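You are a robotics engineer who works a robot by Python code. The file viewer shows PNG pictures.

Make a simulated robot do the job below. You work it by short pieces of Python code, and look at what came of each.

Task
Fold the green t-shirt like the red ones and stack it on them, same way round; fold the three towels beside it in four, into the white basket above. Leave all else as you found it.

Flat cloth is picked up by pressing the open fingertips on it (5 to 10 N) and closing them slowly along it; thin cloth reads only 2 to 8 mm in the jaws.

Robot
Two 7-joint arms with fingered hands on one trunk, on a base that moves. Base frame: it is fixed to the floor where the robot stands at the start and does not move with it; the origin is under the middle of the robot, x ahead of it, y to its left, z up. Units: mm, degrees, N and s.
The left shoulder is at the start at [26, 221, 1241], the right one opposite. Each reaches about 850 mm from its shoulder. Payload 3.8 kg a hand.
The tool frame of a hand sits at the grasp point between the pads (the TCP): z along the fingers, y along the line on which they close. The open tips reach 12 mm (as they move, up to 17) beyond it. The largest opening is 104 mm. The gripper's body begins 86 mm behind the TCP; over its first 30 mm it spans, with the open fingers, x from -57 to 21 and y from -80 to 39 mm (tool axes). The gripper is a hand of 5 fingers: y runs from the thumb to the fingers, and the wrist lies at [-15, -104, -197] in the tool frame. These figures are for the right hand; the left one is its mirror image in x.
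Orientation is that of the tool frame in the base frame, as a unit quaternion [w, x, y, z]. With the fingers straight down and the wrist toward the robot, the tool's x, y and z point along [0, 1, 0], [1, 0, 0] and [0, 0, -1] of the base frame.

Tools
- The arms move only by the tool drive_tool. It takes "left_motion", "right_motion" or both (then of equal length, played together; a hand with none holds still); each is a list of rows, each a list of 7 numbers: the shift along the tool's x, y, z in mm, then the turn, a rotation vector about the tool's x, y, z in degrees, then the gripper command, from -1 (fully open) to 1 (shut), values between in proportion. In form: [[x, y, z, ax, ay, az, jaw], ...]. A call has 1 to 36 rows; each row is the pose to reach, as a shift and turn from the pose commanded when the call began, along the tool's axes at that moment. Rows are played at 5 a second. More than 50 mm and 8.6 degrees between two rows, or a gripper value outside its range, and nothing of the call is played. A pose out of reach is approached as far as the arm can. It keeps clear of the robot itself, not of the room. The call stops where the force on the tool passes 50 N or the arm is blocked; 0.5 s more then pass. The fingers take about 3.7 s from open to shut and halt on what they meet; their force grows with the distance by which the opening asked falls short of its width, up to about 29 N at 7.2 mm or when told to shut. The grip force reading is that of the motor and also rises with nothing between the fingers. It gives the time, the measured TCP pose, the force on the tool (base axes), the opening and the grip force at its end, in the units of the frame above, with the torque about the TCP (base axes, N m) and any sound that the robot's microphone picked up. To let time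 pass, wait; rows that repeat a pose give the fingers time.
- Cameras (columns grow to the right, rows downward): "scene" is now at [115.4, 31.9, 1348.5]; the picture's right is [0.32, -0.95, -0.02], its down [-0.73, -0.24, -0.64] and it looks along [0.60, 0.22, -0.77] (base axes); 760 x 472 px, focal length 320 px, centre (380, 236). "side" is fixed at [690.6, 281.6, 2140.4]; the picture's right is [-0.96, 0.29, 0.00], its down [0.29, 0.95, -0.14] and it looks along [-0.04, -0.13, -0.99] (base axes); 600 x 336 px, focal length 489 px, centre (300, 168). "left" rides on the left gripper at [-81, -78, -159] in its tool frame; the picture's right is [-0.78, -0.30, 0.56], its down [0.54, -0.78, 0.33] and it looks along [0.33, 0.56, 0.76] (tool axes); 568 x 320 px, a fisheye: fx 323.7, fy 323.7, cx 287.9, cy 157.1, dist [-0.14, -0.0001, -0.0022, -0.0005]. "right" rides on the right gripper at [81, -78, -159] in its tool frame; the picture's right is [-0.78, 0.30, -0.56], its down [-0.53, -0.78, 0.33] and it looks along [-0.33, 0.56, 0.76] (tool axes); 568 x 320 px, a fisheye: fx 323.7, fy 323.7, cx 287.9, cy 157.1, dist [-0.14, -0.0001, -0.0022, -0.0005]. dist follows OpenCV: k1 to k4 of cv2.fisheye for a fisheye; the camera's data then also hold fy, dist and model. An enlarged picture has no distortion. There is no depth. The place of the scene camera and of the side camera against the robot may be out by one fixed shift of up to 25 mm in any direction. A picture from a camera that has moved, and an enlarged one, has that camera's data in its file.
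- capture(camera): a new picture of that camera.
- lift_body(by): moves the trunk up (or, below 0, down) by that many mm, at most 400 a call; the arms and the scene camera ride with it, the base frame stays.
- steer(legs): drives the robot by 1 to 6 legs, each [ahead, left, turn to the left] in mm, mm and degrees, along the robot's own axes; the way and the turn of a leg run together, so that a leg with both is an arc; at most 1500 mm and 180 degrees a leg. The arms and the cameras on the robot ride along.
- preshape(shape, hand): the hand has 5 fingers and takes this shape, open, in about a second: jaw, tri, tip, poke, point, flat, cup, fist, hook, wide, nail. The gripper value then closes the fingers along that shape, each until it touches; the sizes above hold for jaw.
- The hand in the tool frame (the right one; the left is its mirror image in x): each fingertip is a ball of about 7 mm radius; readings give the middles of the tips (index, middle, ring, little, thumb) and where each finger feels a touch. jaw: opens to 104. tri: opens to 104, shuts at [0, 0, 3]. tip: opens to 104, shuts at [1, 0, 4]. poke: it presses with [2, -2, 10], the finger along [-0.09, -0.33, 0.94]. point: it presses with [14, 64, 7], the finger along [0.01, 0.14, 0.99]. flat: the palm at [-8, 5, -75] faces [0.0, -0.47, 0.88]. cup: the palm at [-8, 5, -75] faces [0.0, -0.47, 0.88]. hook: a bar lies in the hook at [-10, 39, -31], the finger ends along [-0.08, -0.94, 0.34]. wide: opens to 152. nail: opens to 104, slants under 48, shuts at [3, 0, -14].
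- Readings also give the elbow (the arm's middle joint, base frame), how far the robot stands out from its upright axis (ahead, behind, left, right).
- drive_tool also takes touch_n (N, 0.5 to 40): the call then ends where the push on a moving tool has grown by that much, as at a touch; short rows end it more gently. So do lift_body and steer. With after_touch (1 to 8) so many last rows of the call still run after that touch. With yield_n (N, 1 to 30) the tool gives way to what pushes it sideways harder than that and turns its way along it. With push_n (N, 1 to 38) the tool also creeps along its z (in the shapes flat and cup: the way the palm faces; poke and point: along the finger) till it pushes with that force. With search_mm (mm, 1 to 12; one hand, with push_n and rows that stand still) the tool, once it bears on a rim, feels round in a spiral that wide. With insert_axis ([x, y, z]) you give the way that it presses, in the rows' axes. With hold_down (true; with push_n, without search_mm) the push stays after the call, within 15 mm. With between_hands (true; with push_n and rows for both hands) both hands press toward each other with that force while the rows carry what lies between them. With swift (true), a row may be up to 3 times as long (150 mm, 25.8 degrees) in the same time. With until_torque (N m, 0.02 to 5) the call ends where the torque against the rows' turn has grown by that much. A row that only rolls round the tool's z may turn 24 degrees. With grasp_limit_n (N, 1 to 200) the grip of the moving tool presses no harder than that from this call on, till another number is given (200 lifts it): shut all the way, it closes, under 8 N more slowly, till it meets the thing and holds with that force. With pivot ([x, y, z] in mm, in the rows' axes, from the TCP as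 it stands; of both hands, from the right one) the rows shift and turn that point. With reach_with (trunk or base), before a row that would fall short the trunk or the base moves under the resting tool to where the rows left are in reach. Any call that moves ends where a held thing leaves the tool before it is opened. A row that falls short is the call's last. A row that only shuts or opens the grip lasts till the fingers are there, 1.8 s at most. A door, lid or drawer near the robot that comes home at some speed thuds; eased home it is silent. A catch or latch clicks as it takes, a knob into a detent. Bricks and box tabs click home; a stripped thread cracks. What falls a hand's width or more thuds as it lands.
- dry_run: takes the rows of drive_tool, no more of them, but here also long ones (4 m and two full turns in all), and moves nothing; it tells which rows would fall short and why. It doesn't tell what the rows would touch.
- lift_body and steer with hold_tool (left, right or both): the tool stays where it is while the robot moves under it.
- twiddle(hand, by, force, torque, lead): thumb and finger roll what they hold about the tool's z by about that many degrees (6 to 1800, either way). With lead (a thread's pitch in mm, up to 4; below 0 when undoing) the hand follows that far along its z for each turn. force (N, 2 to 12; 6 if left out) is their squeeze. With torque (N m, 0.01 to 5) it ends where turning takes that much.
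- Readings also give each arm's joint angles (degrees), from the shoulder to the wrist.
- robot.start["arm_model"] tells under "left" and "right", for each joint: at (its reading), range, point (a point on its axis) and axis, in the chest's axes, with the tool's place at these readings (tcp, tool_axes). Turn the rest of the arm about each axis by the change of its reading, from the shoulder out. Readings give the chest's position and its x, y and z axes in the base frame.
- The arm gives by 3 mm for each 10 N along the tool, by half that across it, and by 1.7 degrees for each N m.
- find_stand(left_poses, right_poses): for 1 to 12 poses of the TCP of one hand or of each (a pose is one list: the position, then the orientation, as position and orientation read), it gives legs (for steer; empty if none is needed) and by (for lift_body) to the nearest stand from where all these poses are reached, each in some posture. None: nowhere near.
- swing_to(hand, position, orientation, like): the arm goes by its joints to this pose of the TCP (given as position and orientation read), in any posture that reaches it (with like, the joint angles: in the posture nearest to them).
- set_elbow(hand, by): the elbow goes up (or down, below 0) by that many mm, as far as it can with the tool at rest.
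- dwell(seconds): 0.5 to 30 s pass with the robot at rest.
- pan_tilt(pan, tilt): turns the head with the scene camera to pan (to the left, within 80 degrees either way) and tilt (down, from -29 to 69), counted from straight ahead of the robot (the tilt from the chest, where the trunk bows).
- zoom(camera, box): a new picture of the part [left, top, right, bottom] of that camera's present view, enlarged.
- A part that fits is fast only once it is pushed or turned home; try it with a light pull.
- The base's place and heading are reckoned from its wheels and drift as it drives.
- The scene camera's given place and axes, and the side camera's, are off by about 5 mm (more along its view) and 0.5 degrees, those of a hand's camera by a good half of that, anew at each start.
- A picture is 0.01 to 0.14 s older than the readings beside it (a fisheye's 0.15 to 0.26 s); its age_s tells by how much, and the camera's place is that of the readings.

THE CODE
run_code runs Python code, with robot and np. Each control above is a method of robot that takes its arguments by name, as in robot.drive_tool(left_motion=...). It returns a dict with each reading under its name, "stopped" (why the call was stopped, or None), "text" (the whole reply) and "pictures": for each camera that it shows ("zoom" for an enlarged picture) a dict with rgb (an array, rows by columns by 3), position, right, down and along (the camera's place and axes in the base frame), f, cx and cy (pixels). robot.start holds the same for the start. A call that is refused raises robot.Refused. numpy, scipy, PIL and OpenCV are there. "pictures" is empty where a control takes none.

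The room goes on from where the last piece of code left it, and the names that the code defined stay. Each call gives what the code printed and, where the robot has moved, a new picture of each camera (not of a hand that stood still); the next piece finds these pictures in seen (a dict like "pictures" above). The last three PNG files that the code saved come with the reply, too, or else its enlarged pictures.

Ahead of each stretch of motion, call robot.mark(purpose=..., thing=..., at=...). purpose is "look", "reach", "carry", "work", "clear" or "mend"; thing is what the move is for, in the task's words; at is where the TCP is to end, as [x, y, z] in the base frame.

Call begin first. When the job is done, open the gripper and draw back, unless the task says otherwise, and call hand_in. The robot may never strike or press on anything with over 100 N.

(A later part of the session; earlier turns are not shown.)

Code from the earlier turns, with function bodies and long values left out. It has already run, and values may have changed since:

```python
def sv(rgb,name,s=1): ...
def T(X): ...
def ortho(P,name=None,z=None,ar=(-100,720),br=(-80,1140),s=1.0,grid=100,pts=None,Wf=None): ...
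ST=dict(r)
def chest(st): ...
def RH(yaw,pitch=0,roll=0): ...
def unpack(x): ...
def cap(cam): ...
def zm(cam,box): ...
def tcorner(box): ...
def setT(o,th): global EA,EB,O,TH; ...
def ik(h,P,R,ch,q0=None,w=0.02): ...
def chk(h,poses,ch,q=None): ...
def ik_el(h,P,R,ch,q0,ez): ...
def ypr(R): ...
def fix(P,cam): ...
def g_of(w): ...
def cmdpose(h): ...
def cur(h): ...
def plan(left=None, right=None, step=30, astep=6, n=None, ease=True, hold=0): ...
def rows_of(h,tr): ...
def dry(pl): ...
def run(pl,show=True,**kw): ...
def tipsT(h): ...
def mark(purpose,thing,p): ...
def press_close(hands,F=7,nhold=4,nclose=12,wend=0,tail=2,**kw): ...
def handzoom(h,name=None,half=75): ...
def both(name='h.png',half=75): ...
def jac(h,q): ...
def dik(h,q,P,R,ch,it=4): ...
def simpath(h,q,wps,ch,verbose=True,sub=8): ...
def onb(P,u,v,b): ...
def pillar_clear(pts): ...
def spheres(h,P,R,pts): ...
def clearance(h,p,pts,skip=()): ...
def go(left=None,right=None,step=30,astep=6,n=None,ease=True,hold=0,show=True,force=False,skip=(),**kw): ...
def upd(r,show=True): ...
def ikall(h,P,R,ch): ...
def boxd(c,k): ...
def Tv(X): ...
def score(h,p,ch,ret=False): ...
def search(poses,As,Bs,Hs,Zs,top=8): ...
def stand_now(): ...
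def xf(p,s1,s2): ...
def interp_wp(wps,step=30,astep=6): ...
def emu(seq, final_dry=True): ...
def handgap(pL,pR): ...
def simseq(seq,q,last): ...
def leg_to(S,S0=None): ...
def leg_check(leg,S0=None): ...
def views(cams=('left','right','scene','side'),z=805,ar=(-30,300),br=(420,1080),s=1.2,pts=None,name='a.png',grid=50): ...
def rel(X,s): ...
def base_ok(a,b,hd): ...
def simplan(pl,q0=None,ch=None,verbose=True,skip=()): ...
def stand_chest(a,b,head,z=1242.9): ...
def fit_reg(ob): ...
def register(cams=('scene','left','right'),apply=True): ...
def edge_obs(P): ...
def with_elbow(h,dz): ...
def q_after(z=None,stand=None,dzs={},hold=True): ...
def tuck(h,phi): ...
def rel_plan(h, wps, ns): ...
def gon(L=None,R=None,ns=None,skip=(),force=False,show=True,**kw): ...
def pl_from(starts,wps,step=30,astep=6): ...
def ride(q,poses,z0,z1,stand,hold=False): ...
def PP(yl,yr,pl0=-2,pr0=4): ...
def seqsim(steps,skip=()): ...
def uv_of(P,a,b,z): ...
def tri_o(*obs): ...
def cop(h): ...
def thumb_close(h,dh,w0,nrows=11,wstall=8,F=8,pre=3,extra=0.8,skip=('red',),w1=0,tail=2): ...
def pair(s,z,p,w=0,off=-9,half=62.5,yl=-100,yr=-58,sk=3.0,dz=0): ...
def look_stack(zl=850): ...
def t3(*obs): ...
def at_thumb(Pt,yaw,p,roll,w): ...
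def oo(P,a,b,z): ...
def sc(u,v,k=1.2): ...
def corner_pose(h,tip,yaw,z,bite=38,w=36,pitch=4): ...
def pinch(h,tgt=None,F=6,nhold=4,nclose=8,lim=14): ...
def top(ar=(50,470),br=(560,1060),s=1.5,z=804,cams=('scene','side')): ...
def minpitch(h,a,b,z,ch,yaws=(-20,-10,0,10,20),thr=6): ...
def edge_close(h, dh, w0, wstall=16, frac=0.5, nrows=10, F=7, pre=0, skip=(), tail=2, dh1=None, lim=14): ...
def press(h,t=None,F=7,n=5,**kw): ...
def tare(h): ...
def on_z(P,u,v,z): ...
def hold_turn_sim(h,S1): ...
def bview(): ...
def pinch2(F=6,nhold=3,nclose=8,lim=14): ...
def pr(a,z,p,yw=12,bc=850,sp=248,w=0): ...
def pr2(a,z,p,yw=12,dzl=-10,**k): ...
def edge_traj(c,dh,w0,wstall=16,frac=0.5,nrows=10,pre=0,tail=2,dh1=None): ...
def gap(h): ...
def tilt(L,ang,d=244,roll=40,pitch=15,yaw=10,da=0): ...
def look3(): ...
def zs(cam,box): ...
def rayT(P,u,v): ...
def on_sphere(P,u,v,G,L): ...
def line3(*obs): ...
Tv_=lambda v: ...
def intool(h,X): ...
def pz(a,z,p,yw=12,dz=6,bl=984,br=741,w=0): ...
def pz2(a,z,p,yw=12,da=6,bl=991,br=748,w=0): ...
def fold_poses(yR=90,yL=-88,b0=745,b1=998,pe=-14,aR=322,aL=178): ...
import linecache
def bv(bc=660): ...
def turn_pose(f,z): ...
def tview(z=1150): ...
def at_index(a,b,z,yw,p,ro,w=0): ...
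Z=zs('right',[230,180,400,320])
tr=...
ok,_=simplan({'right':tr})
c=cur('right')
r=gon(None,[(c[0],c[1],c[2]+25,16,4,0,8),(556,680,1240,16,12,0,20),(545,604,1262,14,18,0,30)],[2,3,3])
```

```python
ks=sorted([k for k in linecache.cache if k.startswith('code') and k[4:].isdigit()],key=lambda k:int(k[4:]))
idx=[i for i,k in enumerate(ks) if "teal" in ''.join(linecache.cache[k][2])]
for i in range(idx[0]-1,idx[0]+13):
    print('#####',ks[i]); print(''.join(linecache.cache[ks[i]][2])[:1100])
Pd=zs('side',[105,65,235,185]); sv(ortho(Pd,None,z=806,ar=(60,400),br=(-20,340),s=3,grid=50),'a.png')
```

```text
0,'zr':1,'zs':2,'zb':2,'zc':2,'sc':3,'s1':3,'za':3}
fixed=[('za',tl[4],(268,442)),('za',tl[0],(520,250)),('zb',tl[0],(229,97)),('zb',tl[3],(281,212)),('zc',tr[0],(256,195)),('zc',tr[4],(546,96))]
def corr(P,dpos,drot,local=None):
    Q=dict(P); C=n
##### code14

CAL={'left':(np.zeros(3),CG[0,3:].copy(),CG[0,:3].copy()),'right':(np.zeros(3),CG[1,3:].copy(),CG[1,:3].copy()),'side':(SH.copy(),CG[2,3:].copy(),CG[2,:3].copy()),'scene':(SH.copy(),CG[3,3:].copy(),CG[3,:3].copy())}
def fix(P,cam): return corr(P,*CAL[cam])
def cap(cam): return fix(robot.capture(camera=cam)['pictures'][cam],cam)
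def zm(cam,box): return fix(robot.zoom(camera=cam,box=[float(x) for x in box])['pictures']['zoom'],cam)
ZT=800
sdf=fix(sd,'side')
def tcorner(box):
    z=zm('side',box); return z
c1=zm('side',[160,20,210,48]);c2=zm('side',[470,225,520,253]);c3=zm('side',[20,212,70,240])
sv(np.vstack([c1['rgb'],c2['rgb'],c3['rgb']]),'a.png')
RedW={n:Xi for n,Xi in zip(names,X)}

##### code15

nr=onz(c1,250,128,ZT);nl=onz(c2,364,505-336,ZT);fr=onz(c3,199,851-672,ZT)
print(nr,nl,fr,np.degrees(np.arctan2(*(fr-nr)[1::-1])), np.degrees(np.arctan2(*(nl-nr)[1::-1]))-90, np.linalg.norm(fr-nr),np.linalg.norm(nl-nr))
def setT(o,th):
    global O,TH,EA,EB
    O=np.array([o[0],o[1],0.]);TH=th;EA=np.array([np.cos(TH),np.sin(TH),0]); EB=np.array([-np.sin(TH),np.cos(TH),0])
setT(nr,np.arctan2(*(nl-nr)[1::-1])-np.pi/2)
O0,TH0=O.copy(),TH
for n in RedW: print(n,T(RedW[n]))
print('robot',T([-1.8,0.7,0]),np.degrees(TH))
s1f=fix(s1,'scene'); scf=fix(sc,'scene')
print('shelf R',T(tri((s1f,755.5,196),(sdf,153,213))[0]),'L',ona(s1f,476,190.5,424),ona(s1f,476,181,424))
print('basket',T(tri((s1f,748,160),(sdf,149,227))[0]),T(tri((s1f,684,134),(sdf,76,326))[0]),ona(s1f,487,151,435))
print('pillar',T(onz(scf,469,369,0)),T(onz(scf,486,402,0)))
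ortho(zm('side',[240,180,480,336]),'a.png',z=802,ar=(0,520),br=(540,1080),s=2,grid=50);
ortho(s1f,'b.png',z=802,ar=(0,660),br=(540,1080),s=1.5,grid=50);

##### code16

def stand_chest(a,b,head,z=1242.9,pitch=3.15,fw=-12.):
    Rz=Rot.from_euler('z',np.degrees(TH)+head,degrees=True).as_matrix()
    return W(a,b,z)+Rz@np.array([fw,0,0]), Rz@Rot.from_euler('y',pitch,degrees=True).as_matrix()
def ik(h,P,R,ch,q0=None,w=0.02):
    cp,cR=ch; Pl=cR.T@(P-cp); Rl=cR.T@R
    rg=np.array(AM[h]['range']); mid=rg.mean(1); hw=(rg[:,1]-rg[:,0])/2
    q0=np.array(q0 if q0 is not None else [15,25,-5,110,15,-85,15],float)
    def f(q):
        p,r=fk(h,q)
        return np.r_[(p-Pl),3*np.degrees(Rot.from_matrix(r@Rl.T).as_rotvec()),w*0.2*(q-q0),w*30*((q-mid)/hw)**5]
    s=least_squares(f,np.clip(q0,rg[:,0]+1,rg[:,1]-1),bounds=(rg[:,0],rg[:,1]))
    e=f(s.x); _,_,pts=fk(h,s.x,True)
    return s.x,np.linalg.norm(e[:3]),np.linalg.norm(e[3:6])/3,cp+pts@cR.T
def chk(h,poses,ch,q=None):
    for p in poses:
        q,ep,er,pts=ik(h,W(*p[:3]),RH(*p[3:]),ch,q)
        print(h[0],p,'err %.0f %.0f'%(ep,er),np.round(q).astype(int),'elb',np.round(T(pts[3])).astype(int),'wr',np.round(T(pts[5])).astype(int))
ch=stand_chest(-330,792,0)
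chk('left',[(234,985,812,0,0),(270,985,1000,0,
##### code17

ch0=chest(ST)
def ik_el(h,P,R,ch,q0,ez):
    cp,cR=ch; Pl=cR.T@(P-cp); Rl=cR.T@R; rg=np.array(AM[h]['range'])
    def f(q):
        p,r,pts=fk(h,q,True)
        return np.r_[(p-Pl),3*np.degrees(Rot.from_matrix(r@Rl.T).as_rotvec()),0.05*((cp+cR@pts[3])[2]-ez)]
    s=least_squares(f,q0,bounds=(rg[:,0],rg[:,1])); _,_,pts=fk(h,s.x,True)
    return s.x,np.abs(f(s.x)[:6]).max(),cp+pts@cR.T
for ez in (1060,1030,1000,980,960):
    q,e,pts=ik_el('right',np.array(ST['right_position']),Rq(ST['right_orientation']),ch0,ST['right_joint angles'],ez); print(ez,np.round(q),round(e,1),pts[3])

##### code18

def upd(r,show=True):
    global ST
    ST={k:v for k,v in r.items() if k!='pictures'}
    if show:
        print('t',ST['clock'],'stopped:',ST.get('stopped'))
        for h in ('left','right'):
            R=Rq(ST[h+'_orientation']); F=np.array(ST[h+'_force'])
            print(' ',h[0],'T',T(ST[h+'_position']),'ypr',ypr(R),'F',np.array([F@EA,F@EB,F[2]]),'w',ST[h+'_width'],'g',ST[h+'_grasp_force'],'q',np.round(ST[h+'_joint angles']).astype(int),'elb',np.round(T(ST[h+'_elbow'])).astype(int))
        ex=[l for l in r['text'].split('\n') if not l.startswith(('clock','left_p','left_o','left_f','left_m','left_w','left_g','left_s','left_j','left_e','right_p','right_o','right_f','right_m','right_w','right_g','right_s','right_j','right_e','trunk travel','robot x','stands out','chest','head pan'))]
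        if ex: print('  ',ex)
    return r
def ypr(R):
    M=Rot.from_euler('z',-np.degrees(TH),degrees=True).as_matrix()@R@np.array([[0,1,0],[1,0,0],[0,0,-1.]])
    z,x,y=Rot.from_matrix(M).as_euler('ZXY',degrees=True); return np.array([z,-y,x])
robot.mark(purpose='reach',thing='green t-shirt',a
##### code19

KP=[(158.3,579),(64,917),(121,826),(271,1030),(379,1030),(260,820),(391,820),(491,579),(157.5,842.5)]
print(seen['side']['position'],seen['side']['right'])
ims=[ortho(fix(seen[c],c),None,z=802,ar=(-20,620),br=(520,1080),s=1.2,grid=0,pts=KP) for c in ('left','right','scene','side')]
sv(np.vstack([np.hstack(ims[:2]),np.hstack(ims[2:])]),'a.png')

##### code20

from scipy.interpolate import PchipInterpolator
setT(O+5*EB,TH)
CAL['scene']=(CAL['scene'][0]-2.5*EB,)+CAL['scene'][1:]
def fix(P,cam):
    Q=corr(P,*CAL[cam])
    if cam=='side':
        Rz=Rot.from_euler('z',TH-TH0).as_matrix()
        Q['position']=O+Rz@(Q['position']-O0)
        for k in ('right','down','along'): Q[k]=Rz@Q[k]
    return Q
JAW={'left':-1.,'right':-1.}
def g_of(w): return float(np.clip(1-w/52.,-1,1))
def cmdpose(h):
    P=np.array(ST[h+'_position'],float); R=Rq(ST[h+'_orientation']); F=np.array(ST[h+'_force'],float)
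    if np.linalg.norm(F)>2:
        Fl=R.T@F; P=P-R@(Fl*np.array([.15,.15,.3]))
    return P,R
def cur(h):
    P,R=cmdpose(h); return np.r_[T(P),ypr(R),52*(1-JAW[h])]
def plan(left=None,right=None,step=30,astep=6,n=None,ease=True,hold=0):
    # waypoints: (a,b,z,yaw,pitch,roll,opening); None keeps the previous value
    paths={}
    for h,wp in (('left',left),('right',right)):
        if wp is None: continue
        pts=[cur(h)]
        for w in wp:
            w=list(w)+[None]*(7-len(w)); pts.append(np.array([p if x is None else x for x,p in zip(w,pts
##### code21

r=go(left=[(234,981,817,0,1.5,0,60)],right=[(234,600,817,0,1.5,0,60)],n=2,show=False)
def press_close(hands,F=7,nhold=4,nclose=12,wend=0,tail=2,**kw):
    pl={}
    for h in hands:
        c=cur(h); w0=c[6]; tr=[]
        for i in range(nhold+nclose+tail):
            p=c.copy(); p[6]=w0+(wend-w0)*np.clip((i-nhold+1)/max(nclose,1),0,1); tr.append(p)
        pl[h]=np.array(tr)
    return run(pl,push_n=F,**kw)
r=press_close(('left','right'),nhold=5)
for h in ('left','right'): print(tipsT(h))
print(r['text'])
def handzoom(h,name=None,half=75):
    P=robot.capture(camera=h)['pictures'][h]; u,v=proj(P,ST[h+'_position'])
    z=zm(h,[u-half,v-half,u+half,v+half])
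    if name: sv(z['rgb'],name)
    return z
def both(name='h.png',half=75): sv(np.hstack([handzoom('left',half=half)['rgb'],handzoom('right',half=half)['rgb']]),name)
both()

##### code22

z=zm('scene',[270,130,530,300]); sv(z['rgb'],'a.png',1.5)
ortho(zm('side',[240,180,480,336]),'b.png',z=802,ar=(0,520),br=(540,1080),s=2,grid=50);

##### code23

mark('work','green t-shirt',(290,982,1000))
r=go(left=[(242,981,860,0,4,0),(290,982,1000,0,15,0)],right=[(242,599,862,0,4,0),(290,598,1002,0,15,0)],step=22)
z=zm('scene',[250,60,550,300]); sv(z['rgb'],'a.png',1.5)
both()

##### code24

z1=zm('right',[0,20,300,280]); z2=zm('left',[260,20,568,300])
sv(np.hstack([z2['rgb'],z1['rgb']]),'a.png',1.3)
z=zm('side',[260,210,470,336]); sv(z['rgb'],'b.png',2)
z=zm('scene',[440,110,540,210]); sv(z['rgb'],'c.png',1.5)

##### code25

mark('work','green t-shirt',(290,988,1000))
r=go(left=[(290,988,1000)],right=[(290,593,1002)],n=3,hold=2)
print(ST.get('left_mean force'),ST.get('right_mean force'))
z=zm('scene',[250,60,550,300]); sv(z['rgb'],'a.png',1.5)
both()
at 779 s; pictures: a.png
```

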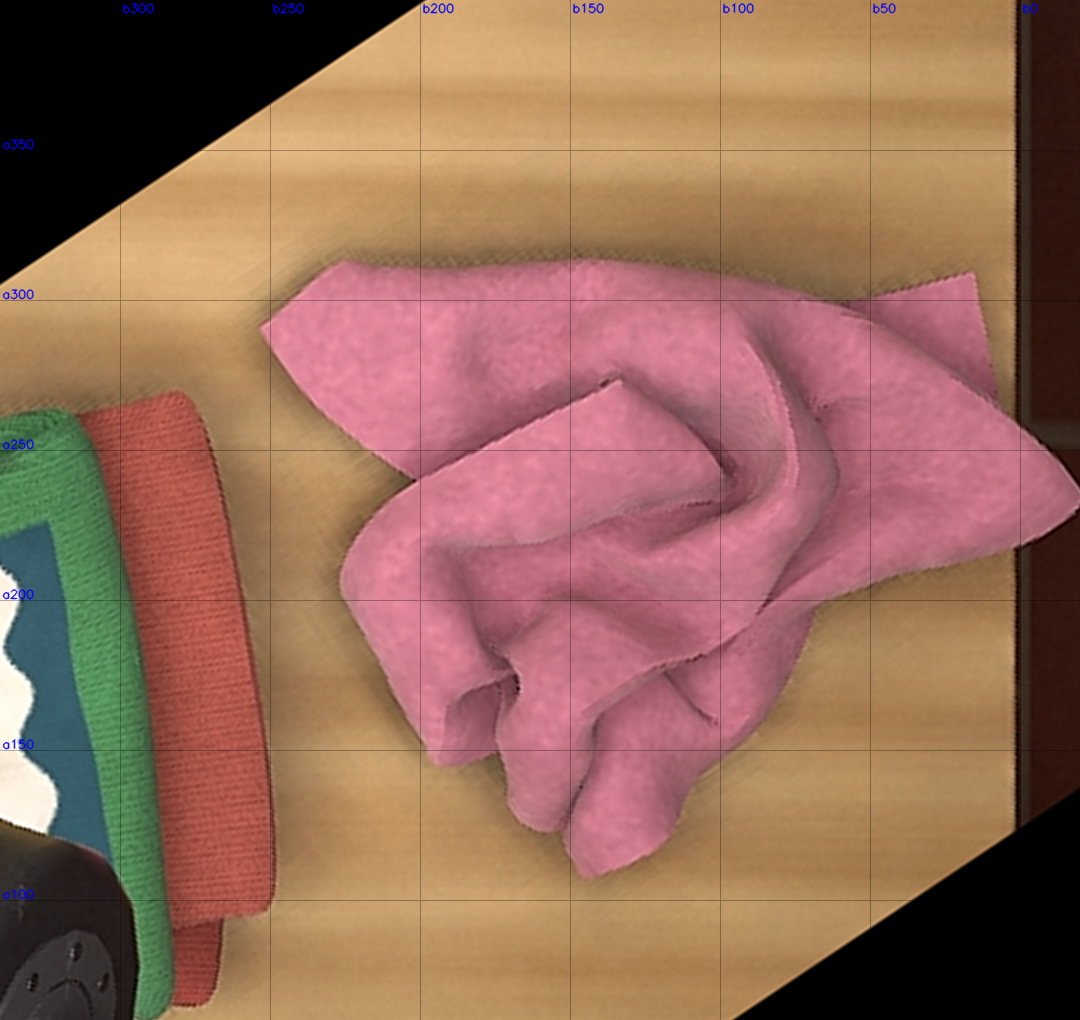

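```python
idx=[i for i,k in enumerate(ks) if "'teal towel'" in ''.join(linecache.cache[k][2])]
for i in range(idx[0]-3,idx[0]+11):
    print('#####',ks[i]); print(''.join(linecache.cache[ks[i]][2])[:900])
sv(zs('side',[170,120,215,170])['rgb'],'b.png',1.6)
```

```text
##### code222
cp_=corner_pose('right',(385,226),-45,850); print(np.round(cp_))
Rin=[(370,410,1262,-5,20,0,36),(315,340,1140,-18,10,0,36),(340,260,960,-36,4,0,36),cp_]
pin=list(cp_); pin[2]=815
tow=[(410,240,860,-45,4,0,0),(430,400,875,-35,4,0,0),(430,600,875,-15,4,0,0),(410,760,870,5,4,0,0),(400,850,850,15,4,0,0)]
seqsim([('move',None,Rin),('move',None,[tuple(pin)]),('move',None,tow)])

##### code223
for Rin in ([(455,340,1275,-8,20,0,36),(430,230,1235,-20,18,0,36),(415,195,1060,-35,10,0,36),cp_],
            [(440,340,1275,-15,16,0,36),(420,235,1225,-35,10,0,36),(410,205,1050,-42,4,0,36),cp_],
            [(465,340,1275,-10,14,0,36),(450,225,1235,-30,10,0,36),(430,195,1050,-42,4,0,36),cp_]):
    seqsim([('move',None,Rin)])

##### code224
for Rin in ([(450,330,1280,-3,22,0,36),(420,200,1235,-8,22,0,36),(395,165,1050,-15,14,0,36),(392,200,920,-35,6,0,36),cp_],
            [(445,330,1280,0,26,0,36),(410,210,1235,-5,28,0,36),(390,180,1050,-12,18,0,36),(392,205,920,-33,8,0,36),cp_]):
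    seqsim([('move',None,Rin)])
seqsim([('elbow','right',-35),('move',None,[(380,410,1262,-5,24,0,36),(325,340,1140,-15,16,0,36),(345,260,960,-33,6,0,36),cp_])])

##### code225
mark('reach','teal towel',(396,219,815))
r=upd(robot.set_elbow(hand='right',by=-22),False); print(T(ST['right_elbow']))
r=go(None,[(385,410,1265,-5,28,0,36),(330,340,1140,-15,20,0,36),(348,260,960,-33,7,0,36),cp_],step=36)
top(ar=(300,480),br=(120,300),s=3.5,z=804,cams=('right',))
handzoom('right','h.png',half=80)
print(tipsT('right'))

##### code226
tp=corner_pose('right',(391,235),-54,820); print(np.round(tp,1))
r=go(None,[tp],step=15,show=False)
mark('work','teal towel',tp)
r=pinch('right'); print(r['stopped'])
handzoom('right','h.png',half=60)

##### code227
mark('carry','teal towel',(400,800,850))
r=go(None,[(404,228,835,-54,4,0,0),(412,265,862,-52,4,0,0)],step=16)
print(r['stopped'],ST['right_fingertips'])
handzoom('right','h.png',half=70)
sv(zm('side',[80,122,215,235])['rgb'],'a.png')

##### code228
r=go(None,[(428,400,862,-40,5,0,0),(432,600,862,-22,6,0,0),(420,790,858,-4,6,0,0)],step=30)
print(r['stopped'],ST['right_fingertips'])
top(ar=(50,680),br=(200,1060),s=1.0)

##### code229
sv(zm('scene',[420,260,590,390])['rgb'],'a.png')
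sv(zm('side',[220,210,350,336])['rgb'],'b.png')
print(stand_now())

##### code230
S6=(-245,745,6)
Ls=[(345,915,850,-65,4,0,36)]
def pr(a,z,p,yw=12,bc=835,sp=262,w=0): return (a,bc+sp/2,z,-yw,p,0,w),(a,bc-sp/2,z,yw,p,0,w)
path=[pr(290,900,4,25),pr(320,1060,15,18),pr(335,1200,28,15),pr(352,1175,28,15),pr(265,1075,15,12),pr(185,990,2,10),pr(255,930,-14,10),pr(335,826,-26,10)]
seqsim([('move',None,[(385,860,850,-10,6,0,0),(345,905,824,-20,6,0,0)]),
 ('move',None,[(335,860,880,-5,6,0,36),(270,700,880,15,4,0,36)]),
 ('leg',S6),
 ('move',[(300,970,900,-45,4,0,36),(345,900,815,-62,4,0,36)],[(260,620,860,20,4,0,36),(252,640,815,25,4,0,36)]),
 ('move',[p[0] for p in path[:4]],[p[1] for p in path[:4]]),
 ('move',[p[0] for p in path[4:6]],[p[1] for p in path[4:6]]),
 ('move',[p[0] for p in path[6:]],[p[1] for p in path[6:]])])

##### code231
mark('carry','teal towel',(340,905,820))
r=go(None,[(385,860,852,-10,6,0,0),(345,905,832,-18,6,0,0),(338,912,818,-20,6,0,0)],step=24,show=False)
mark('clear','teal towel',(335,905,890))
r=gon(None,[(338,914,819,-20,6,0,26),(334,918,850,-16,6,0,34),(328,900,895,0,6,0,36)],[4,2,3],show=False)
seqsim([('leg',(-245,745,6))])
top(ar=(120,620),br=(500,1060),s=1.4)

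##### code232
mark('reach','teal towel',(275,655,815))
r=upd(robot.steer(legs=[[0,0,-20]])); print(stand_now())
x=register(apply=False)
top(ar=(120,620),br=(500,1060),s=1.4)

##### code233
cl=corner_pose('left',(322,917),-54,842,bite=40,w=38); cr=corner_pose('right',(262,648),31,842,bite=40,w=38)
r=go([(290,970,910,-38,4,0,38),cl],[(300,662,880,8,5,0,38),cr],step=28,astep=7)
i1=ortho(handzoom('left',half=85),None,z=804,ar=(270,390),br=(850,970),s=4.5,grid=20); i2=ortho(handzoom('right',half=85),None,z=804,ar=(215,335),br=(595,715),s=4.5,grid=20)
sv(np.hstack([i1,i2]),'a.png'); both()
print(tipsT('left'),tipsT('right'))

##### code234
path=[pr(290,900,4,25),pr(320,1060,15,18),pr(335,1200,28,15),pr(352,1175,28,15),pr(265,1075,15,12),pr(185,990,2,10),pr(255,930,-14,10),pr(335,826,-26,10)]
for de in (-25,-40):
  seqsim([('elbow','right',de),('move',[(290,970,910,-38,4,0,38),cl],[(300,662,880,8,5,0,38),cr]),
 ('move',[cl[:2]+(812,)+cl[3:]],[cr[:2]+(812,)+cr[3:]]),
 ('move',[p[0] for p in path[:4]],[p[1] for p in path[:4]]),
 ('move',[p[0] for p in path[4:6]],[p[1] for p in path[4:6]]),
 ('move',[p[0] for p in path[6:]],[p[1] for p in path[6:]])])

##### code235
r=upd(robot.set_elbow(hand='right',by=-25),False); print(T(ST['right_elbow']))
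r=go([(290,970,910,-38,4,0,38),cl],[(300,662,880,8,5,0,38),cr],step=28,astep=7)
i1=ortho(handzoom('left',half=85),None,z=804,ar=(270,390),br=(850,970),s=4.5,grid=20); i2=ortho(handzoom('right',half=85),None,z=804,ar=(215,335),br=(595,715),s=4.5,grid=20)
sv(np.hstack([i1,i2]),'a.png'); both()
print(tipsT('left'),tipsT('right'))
at 779 s; pictures: b.png
```

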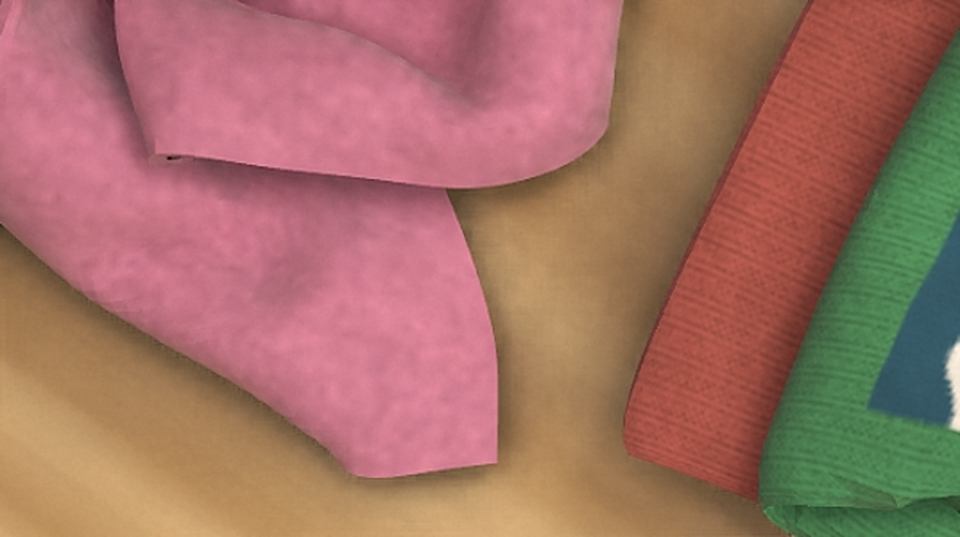

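```python
ch=chest(ST)
for yw in (-60,-70,-80,-90):
    cp_=corner_pose('right',(290,253),yw,815,bite=38,w=36); print(yw,np.round(cp_),[score('right',cp_[:4]+(p,ro,36),ch,True) for p,ro in ((4,0),)])
cp_=corner_pose('right',(291,253),-82,862,bite=38,w=36)
for pre in ([],[('elbow','right',-22)]):
  seqsim(pre+[('move',None,[(440,500,1268,0,26,0,36),(350,400,1200,-18,24,0,36),(325,310,1060,-45,12,0,36),(305,250,930,-72,5,0,36),cp_]),
    ('move',None,[cp_[:2]+(815,)+cp_[3:]]),
    ('move',None,[(320,235,850,-78,4,0,0),(400,270,870,-62,4,0,0),(430,400,865,-42,5,0,0),(432,600,862,-22,6,0,0),(420,790,858,-4,6,0,0)])])
```

```text
-60 [299. 243. 815. -60.   4.   0.  36.] [(np.float64(28.136053870764812), {'q': array([  4,  13,  52,  88, -17, -65,  37]), 'el': array([-66, 487, 982]), 'cl': 92, 'self': 56, 'phi': 5})]
-70 [297. 242. 815. -70.   4.   0.  36.] [(np.float64(30.637244135928356), {'q': array([  6,  14,  49,  85, -24, -70,  49]), 'el': array([-56, 486, 985]), 'cl': 92, 'self': 61, 'phi': 5})]
-80 [295. 241. 815. -80.   4.   0.  36.] [(np.float64(31.74280657485302), {'q': array([ 11,  13,  50,  82, -32, -74,  57]), 'el': array([-36, 499, 988]), 'cl': 105, 'self': 63, 'phi': 0})]
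-90 [292. 240. 815. -90.   4.   0.  36.] [(np.float64(34.506175090427845), {'q': array([ 13,  15,  48,  78, -35, -80,  67]), 'el': array([-22, 495, 994]), 'cl': 104, 'self': 69, 'phi': 0})]
-- move 
sim r err 0 limit margin 17(j4) end q [ 36  93 -73  88  50 -69 125] elb [  11  295 1254] {'pillar': (-68, 'upper'), 'shelf': (44, 'hand4'), 'basket': (53, 'hand0'), 'red': (24, 'hand0'), 'bskR': (52, 'hand0')}
sim l err 0 limit margin 45(j6) end q [ 38  33 -33  89  63 -70 -28] elb [-223 1158 1071] {}
   NOT OK
-- move 
sim r err 0 limit margin 44(j7) end q [ 34  86 -75  82  48 -65 127] elb [  25  305 1225] {'pillar': (-5, 'upper'), 'table': (38, 'hand0'), 'red': (-7, 'hand1')}
sim l err 0 limit margin 45(j6) end q [ 38  33 -33  89  63 -70 -28] elb [-223 1158 1071] {}
   NOT OK
-- move 
sim r err 0 limit margin 44(j7) end q [ 57  36 -74  75  21 -66  82] elb [ 129  511 1124] {'pillar': (4, 'upper'), 'shelf': (35, 'hand6'), 'basket': (55, 'hand6'), 'table': (38, 'hand0'), 'red': (-7, 'hand1'), 'bskR': (59, 'hand6')}
sim l err 0 limit margin 45(j6) end q [ 38  33 -33  89  63 -70 -28] elb [-223 1158 1071] {}
   NOT OK
-- elbow right
   right 0 [ 70.  40. -13.  69.  34. -79.   4.] [ 151.5  480.6 1204.4]
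-- move 
sim r err 0 limit margin 17(j4) end q [  0  26  39  88 -17 -87  67] elb [ -53  430 1005] {'pillar': (-14, 'upper'), 'shelf': (44, 'hand4'), 'basket': (53, 'hand0'), 'red': (24, 'hand0'), 'bskR': (52, 'hand0')}
sim l err 0 limit margin 45(j6) end q [ 38  33 -33  89  63 -70 -28] elb [-223 1158 1071] {}
   NOT OK
-- move 
sim r err 0 limit margin 27(j6) end q [  0  24  37  82 -18 -81  71] elb [ -55  437 1002] {'pillar': (36, 'upper'), 'table': (38, 'hand0'), 'red': (-7, 'hand1')}
sim l err 0 limit margin 45(j6) end q [ 38  33 -33  89  63 -70 -28] elb [-223 1158 1071] {}
   NOT OK
-- move 
sim r err 0 limit margin 30(j2) end q [ 29   7 -14  75 -16 -67  44] elb [  28  593 1015] {'pillar': (34, 'upper'), 'shelf': (35, 'hand6'), 'basket': (55, 'hand6'), 'table': (38, 'hand0'), 'red': (-7, 'hand1'), 'red2': (62, 'upper'), 'bskR': (59, 'hand6')}
sim l err 0 limit margin 45(j6) end q [ 38  33 -33  89  63 -70 -28] elb [-223 1158 1071] {}
   NOT OK
at 779 s; pictures: none, as the robot has not moved
```

```python
cp_=corner_pose('right',(292,253),-87,862,bite=38,w=36); print(np.round(cp_))
for pre,path in (([],[(430,660,1268,10,28,0,36),(350,700,1170,5,28,0,36),(360,640,1000,-15,20,0,36),(375,430,915,-50,10,0,36),(335,280,890,-78,5,0,36),cp_]),
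   ([('elbow','right',-30)],[(430,640,1268,10,28,0,36),(355,660,1170,5,28,0,36),(360,600,1000,-15,20,0,36),(375,420,915,-50,10,0,36),(335,280,890,-78,5,0,36),cp_]),
   ([('elbow','right',-45)],[(430,600,1268,10,28,0,36),(355,580,1170,0,28,0,36),(360,520,1000,-25,20,0,36),(365,380,915,-55,10,0,36),(330,275,890,-78,5,0,36),cp_])):
  print('=======')
  seqsim(pre+[('move',None,path)])
```

```text
[295. 240. 862. -87.   4.   0.  36.]
=======
-- move 
sim r err 0 limit margin 14(j4) end q [-23  94 -15  86  55 -70 128] elb [  24  302 1259] {'pillar': (-1, 'upper'), 'shelf': (24, 'hand0'), 'basket': (31, 'hand0'), 'red': (23, 'hand0')}
sim l err 0 limit margin 45(j6) end q [ 38  33 -33  89  63 -70 -28] elb [-223 1158 1071] {}
   NOT OK
=======
-- elbow right
   right 0 [ 69.  36.  -7.  69.  28. -81.   1.] [ 154.   499.3 1196.4]
-- move 
sim r err 0 limit margin 12(j4) end q [  0  29  36  86 -15 -91  74] elb [ -47  418 1013] {'pillar': (24, 'upper'), 'shelf': (22, 'hand0'), 'basket': (27, 'hand0'), 'red': (23, 'hand0')}
sim l err 0 limit margin 45(j6) end q [ 38  33 -33  89  63 -70 -28] elb [-223 1158 1071] {}
=======
-- elbow right
   right 0 [ 70.  24.   9.  69.  12. -85.  -9.] [ 157.   551.4 1187.5]
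-- move 
sim r err 0 limit margin 9(j4) end q [ 17  13  52  86 -38 -82  56] elb [-11 513 995] {'shelf': (24, 'hand0'), 'basket': (29, 'hand0'), 'red': (23, 'hand0'), 'red2': (60, 'upper')}
sim l err 0 limit margin 45(j6) end q [ 38  33 -33  89  63 -70 -28] elb [-223 1158 1071] {}
at 779 s; pictures: none, as the robot has not moved
```

```python
path=[(430,560,1275,5,26,0,36),(352,500,1190,-8,20,0,36),(350,440,1020,-32,14,0,36),(355,340,920,-62,8,0,36),(322,262,888,-82,5,0,36),cp_]
seqsim([('elbow','right',-42),('move',None,path)])
mark('reach','pink towel',(295,240,815))
r=upd(robot.set_elbow(hand='right',by=-42),False); print(T(ST['right_elbow']),ST['right_joint angles'])
pl=plan(None,path,34,6,None,True,0); ok,_=simplan(pl); print(ok,dry(pl))
```

```text
-- elbow right
   right 0 [ 70.  24.   9.  69.  12. -85.  -9.] [ 157.   551.4 1187.5]
-- move 
sim r err 0 limit margin 8(j6) end q [ 16  13  51  86 -37 -82  56] elb [-13 509 995] {'shelf': (26, 'hand4'), 'basket': (29, 'hand0'), 'red': (23, 'hand0'), 'red2': (60, 'upper'), 'bskR': (64, 'hand0')}
sim l err 0 limit margin 45(j6) end q [ 38  33 -33  89  63 -70 -28] elb [-223 1158 1071] {}
[ 154.6  531.4 1190. ] [69.6, 28.5, 3.8, 68.8, 18.0, -83.7, -5.5]
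sim r err 0 limit margin 10(j6) end q [ 12  17  47  86 -32 -85  61] elb [-24 485 997] {'shelf': (26, 'hand4'), 'basket': (30, 'hand0'), 'red': (23, 'hand0'), 'red2': (66, 'upper'), 'bskR': (64, 'hand0')}
dry: 25 rows; every row is in reach
True True
at 780 s; pictures: scene, side
```

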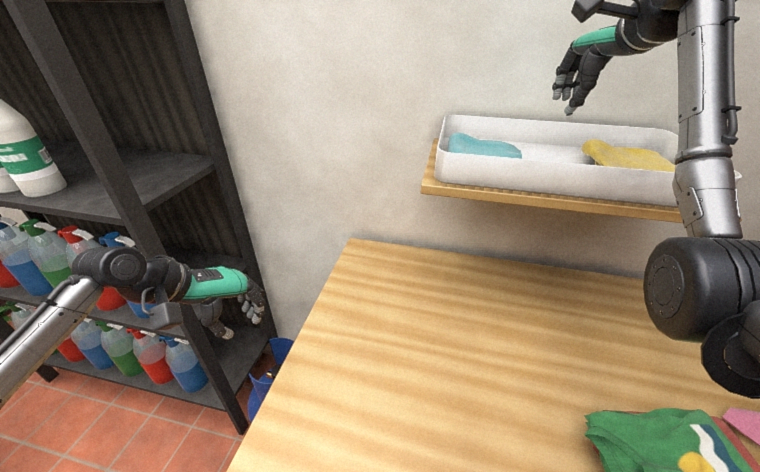

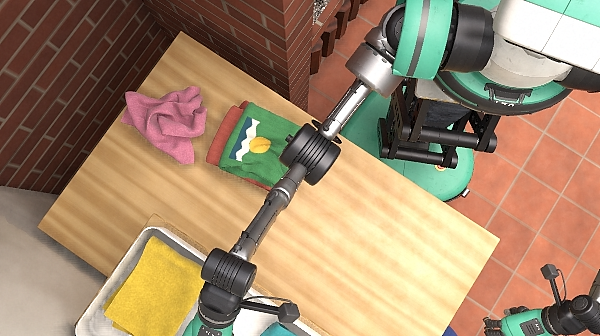

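```python
path=[(430,560,1275,5,26,0,36),(346,500,1190,-8,20,0,36),(340,440,1020,-32,14,0,36)]
r=go(None,path,step=34,show=False); print(r['stopped'],T(ST['right_elbow']),ST['right_joint angles'])
r=go(None,[(350,340,920,-62,8,0,36),(322,262,888,-82,5,0,36),cp_],step=30)
print(tipsT('right').round())
Pz=handzoom('right',half=90); sv(np.hstack([Pz['rgb'],ortho(Pz,None,z=804,ar=(225,367),br=(170,312),s=4,grid=20)]),'h.png',1.3)
sv(zs('side',[130,90,290,220])['rgb'],'b.png',1.6)
```

```text
sim r err 0 limit margin 9(j6) end q [  5  16  29 124 -12 -88  27] elb [-55 486 986] {'shelf': (37, 'hand0'), 'basket': (38, 'hand0'), 'bskR': (68, 'hand0')}
dry: 15 rows; every row is in reach
None [-54.2 492.3 985.1] [5.6, 14.5, 29.5, 123.7, -13.0, -88.2, 25.8]
sim r err 0 limit margin 22(j4) end q [ 13  16  48  86 -33 -85  60] elb [-22 490 996] {'shelf': (28, 'hand4'), 'basket': (52, 'hand4'), 'red': (23, 'hand0'), 'red2': (65, 'upper'), 'bskR': (66, 'hand4')}
dry: 12 rows; every row is in reach
t 786.2 stopped: None
  l T [ 189.6 1095.3  940. ] ypr [-29.9   2.   -0.1] F [-0.2 -0.1  0.2] w 33.8 g 0.1 q [ 39  32 -33  89  63 -70 -28] elb [-223 1156 1071]
  r T [295.  240.  861.7] ypr [-87.    4.    0.1] F [ 0.3 -0.4  0.2] w 34.3 g 0.1 q [ 13  16  48  86 -33 -85  60] elb [-23 490 995]
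[[303. 216. 859.]
 [286. 214. 859.]
 [269. 213. 862.]
 [254. 213. 875.]
 [293. 265. 857.]]
at 786 s; pictures: scene, right, side, h.png, b.png
```

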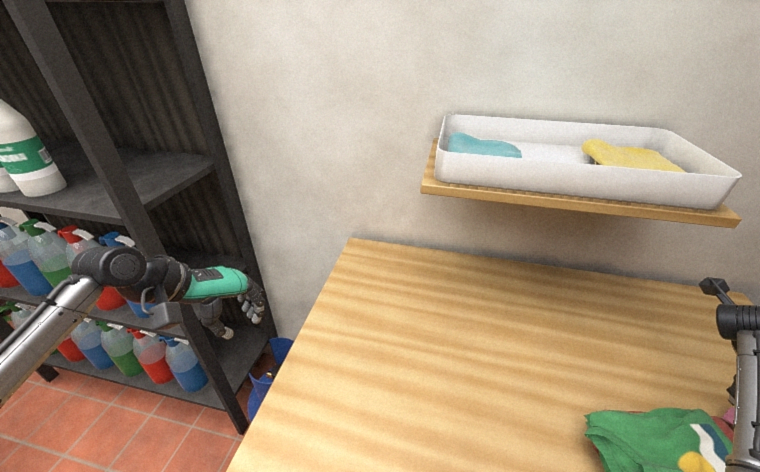

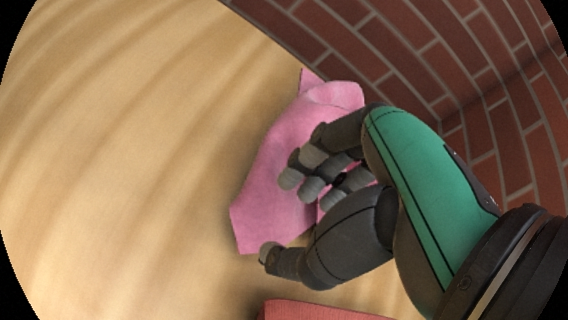

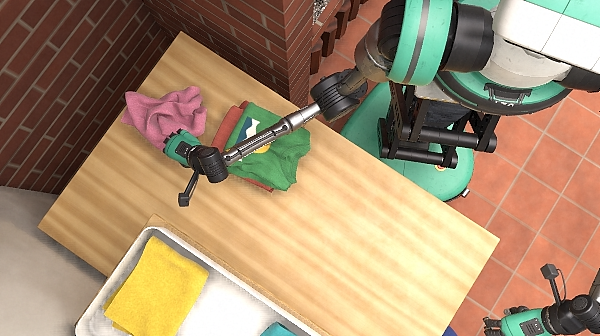

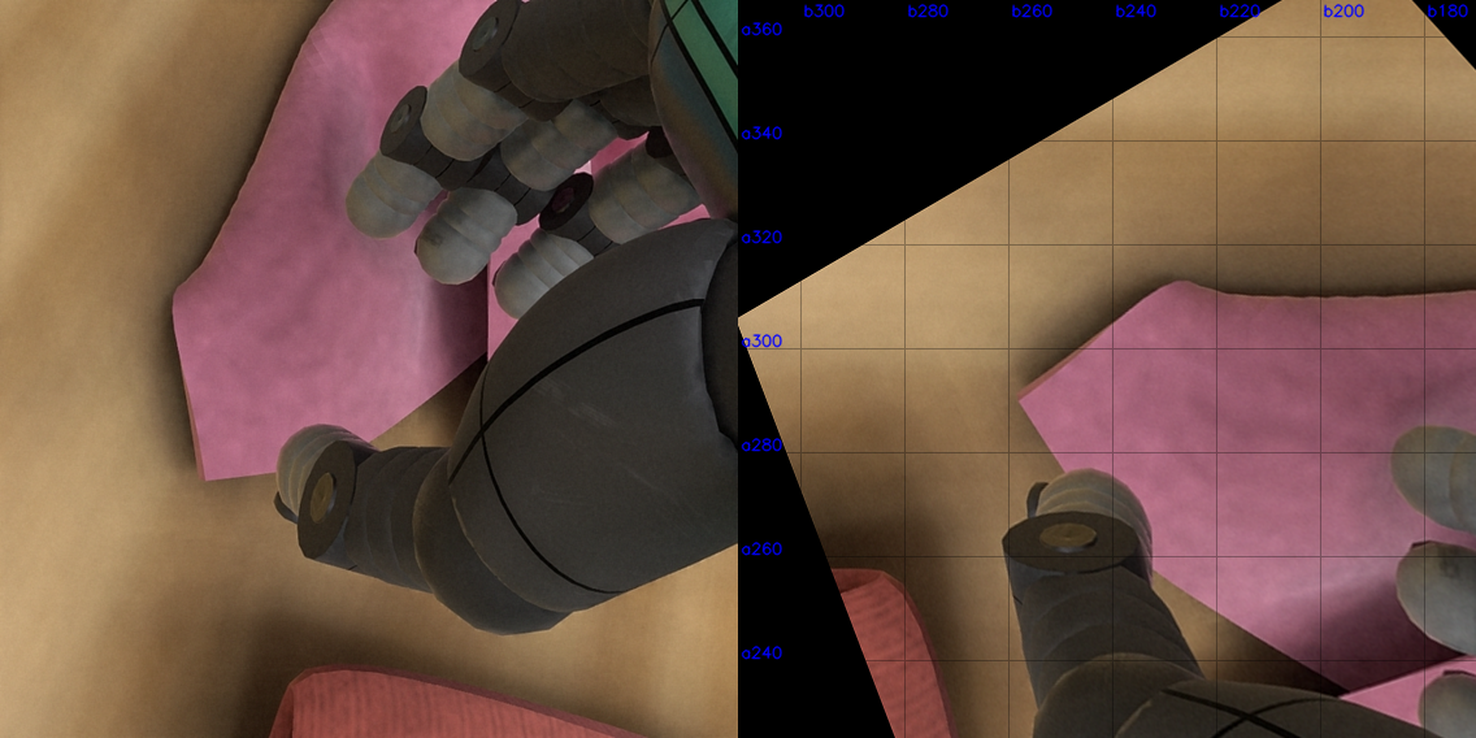

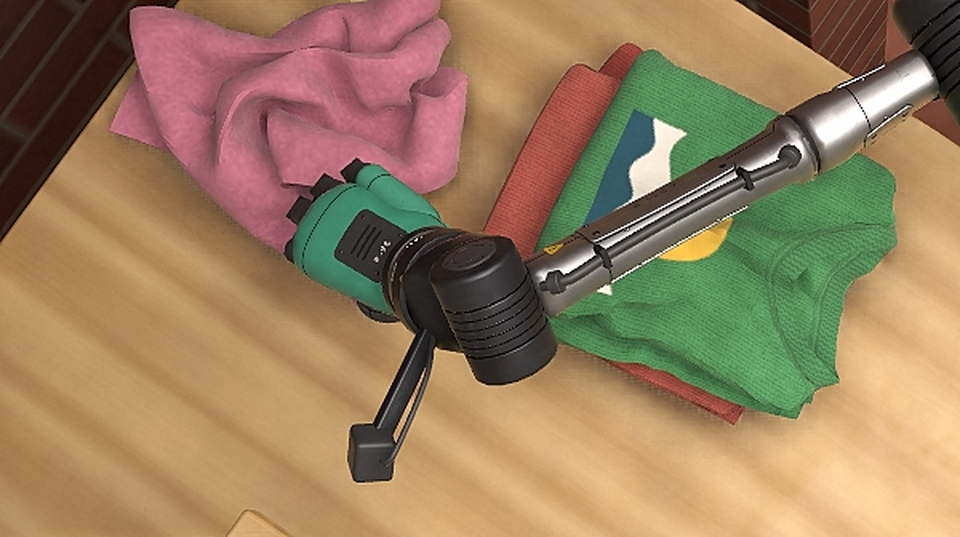

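```python
tp=corner_pose('right',(289,258),-89,820,bite=37,w=35); print(np.round(tp,1))
r=go(None,[tp],step=15,show=False,skip=('red',)); print(r['stopped'],ST['right_force'])
mark('work','pink towel',tp)
r=pinch('right'); print(gap('right'))
handzoom('right','h.png',half=65)
```

```text
[291.7 245.5 820.  -89.    4.    0.   35. ]
sim r err 0 limit margin 30(j6) end q [ 13  15  48  80 -35 -81  66] elb [-26 496 992] {'table': (43, 'hand0'), 'red2': (66, 'upper')}
dry: 5 rows; every row is in reach
None [0.6, -0.4, 0.4]
t 791.8 stopped: None
  l T [ 189.  1095.7  940. ] ypr [-29.9   2.   -0.1] F [-0.3 -0.1  0.3] w 33.8 g 0.0 q [ 39  32 -33  89  63 -70 -28] elb [-223 1156 1071]
  r T [291.7 244.  808.5] ypr [-89.1   4.3  -0. ] F [-0.2 -2.5  6.4] w 9.5 g 14.0 q [ 13  15  48  78 -36 -79  67] elb [-26 497 992]
[[7.1, 8.2, 2.9], [-11.4, 10.7, 2.1], [-27.7, 8.1, 0.1], [-43.0, 9.3, -12.5], [0.9, -4.3, 1.3]]
[0.  5.4]
at 792 s; pictures: scene, right, side, h.png
```

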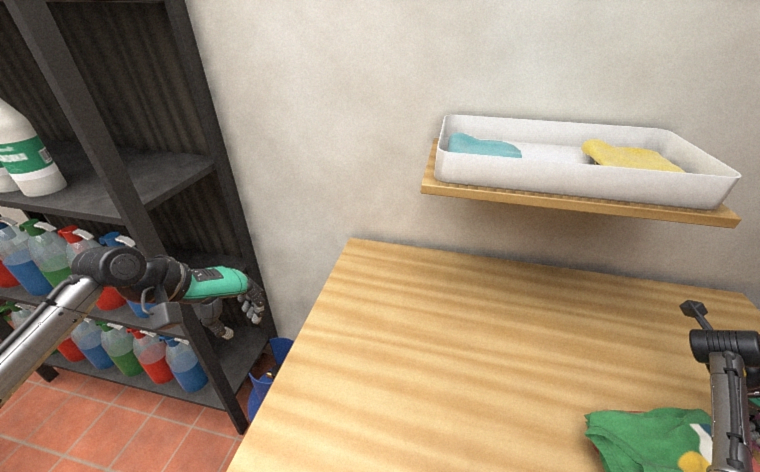

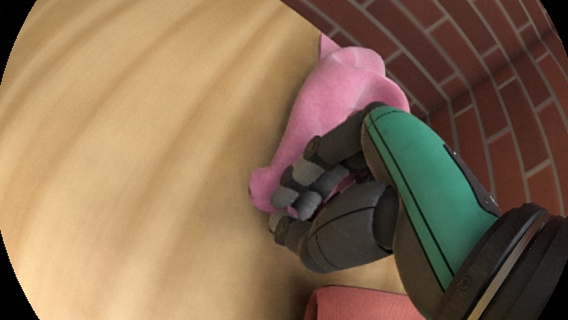

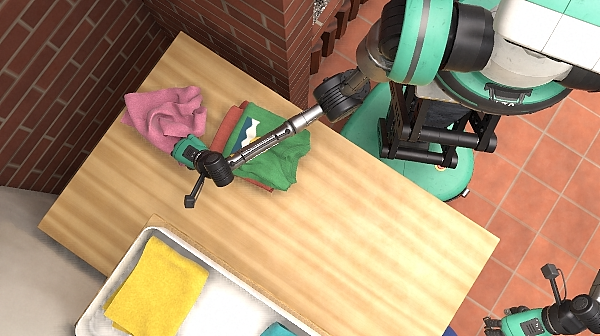

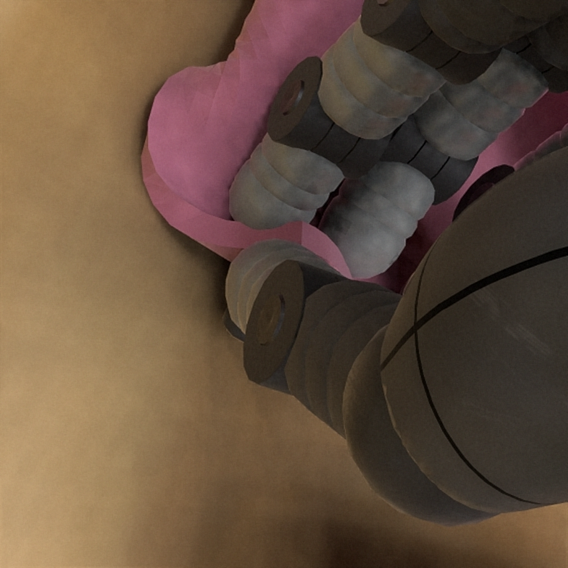

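```python
mark('carry','pink towel',(490,520,865))
r=go(None,[(300,241,826,-87,5,0,0),(350,238,852,-76,9,0,0),(430,245,862,-58,15,0,0),(488,330,865,-42,18,0,0)],step=24,skip=('red',))
print(gap('right'))
handzoom('right','h.png',half=70)
sv(zs('side',[70,70,290,240])['rgb'],'b.png',1.6)
```

```text
sim r err 0 limit margin 35(j6) end q [ 24  25  27  63 -26 -49  46] elb [  35  483 1029] {'shelf': (52, 'hand6'), 'table': (42, 'hand0'), 'red2': (66, 'upper')}
dry: 13 rows; every row is in reach
t 795.0 stopped: None
  l T [ 189.7 1095.1  939.8] ypr [-29.9   2.   -0.1] F [-0.2  0.1  0.3] w 33.8 g 0.1 q [ 39  32 -33  89  63 -70 -28] elb [-223 1156 1071]
  r T [487.9 331.  863. ] ypr [-42.3  17.6   0.1] F [ 0.2 -0.8 -0.2] w 3.5 g 13.4 q [ 24  24  28  63 -26 -50  45] elb [  35  487 1028]
[-0.8  2.6]
at 795 s; pictures: scene, right, side, h.png, b.png
```

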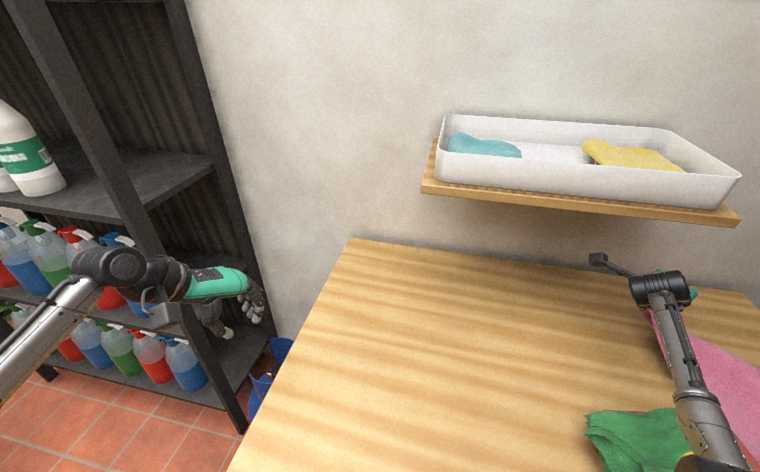

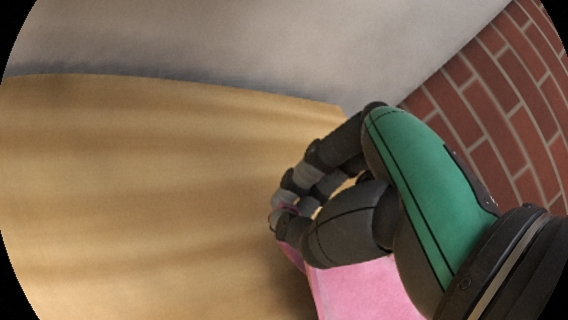

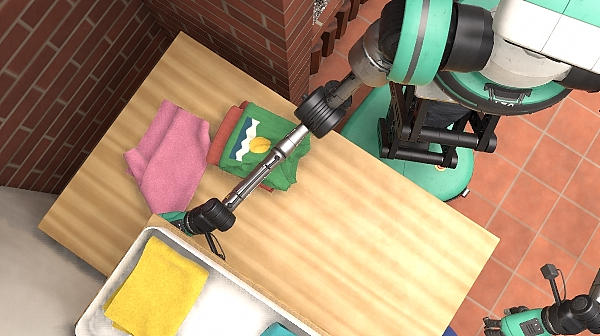

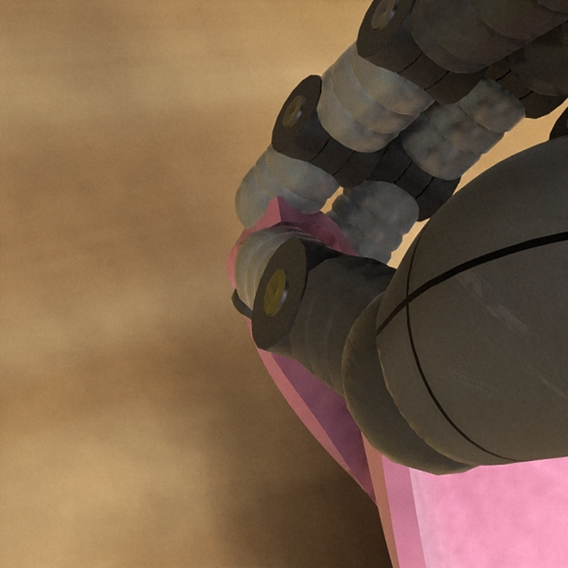

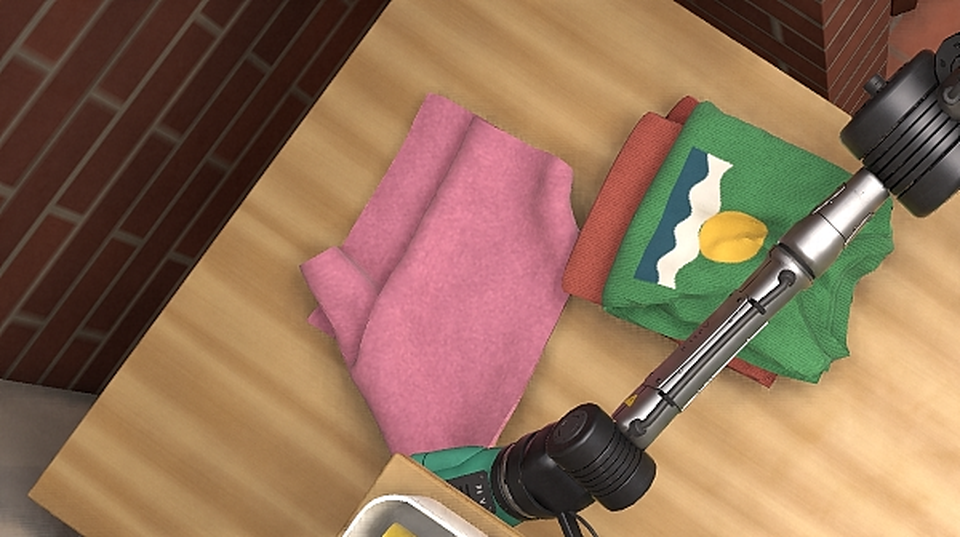

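```python
print(cur('left'),cur('right'))
print(stand_now())
import time
```

```text
[ 189.7 1095.1  939.8  -29.9    2.    -0.1   34. ] [487.9 331.  863.  -42.3  17.6   0.1   0. ]
(np.float64(-241.2244770838495), np.float64(744.1194976927038), np.float64(25.064754782547986))
at 795 s; pictures: none, as the robot has not moved
```

```python
top(ar=(0,680),br=(0,700),s=1.3)
P=cap('scene'); sv(P['rgb'],'sc.png',2)
```

```text
at 795 s; pictures: a.png, sc.png
```

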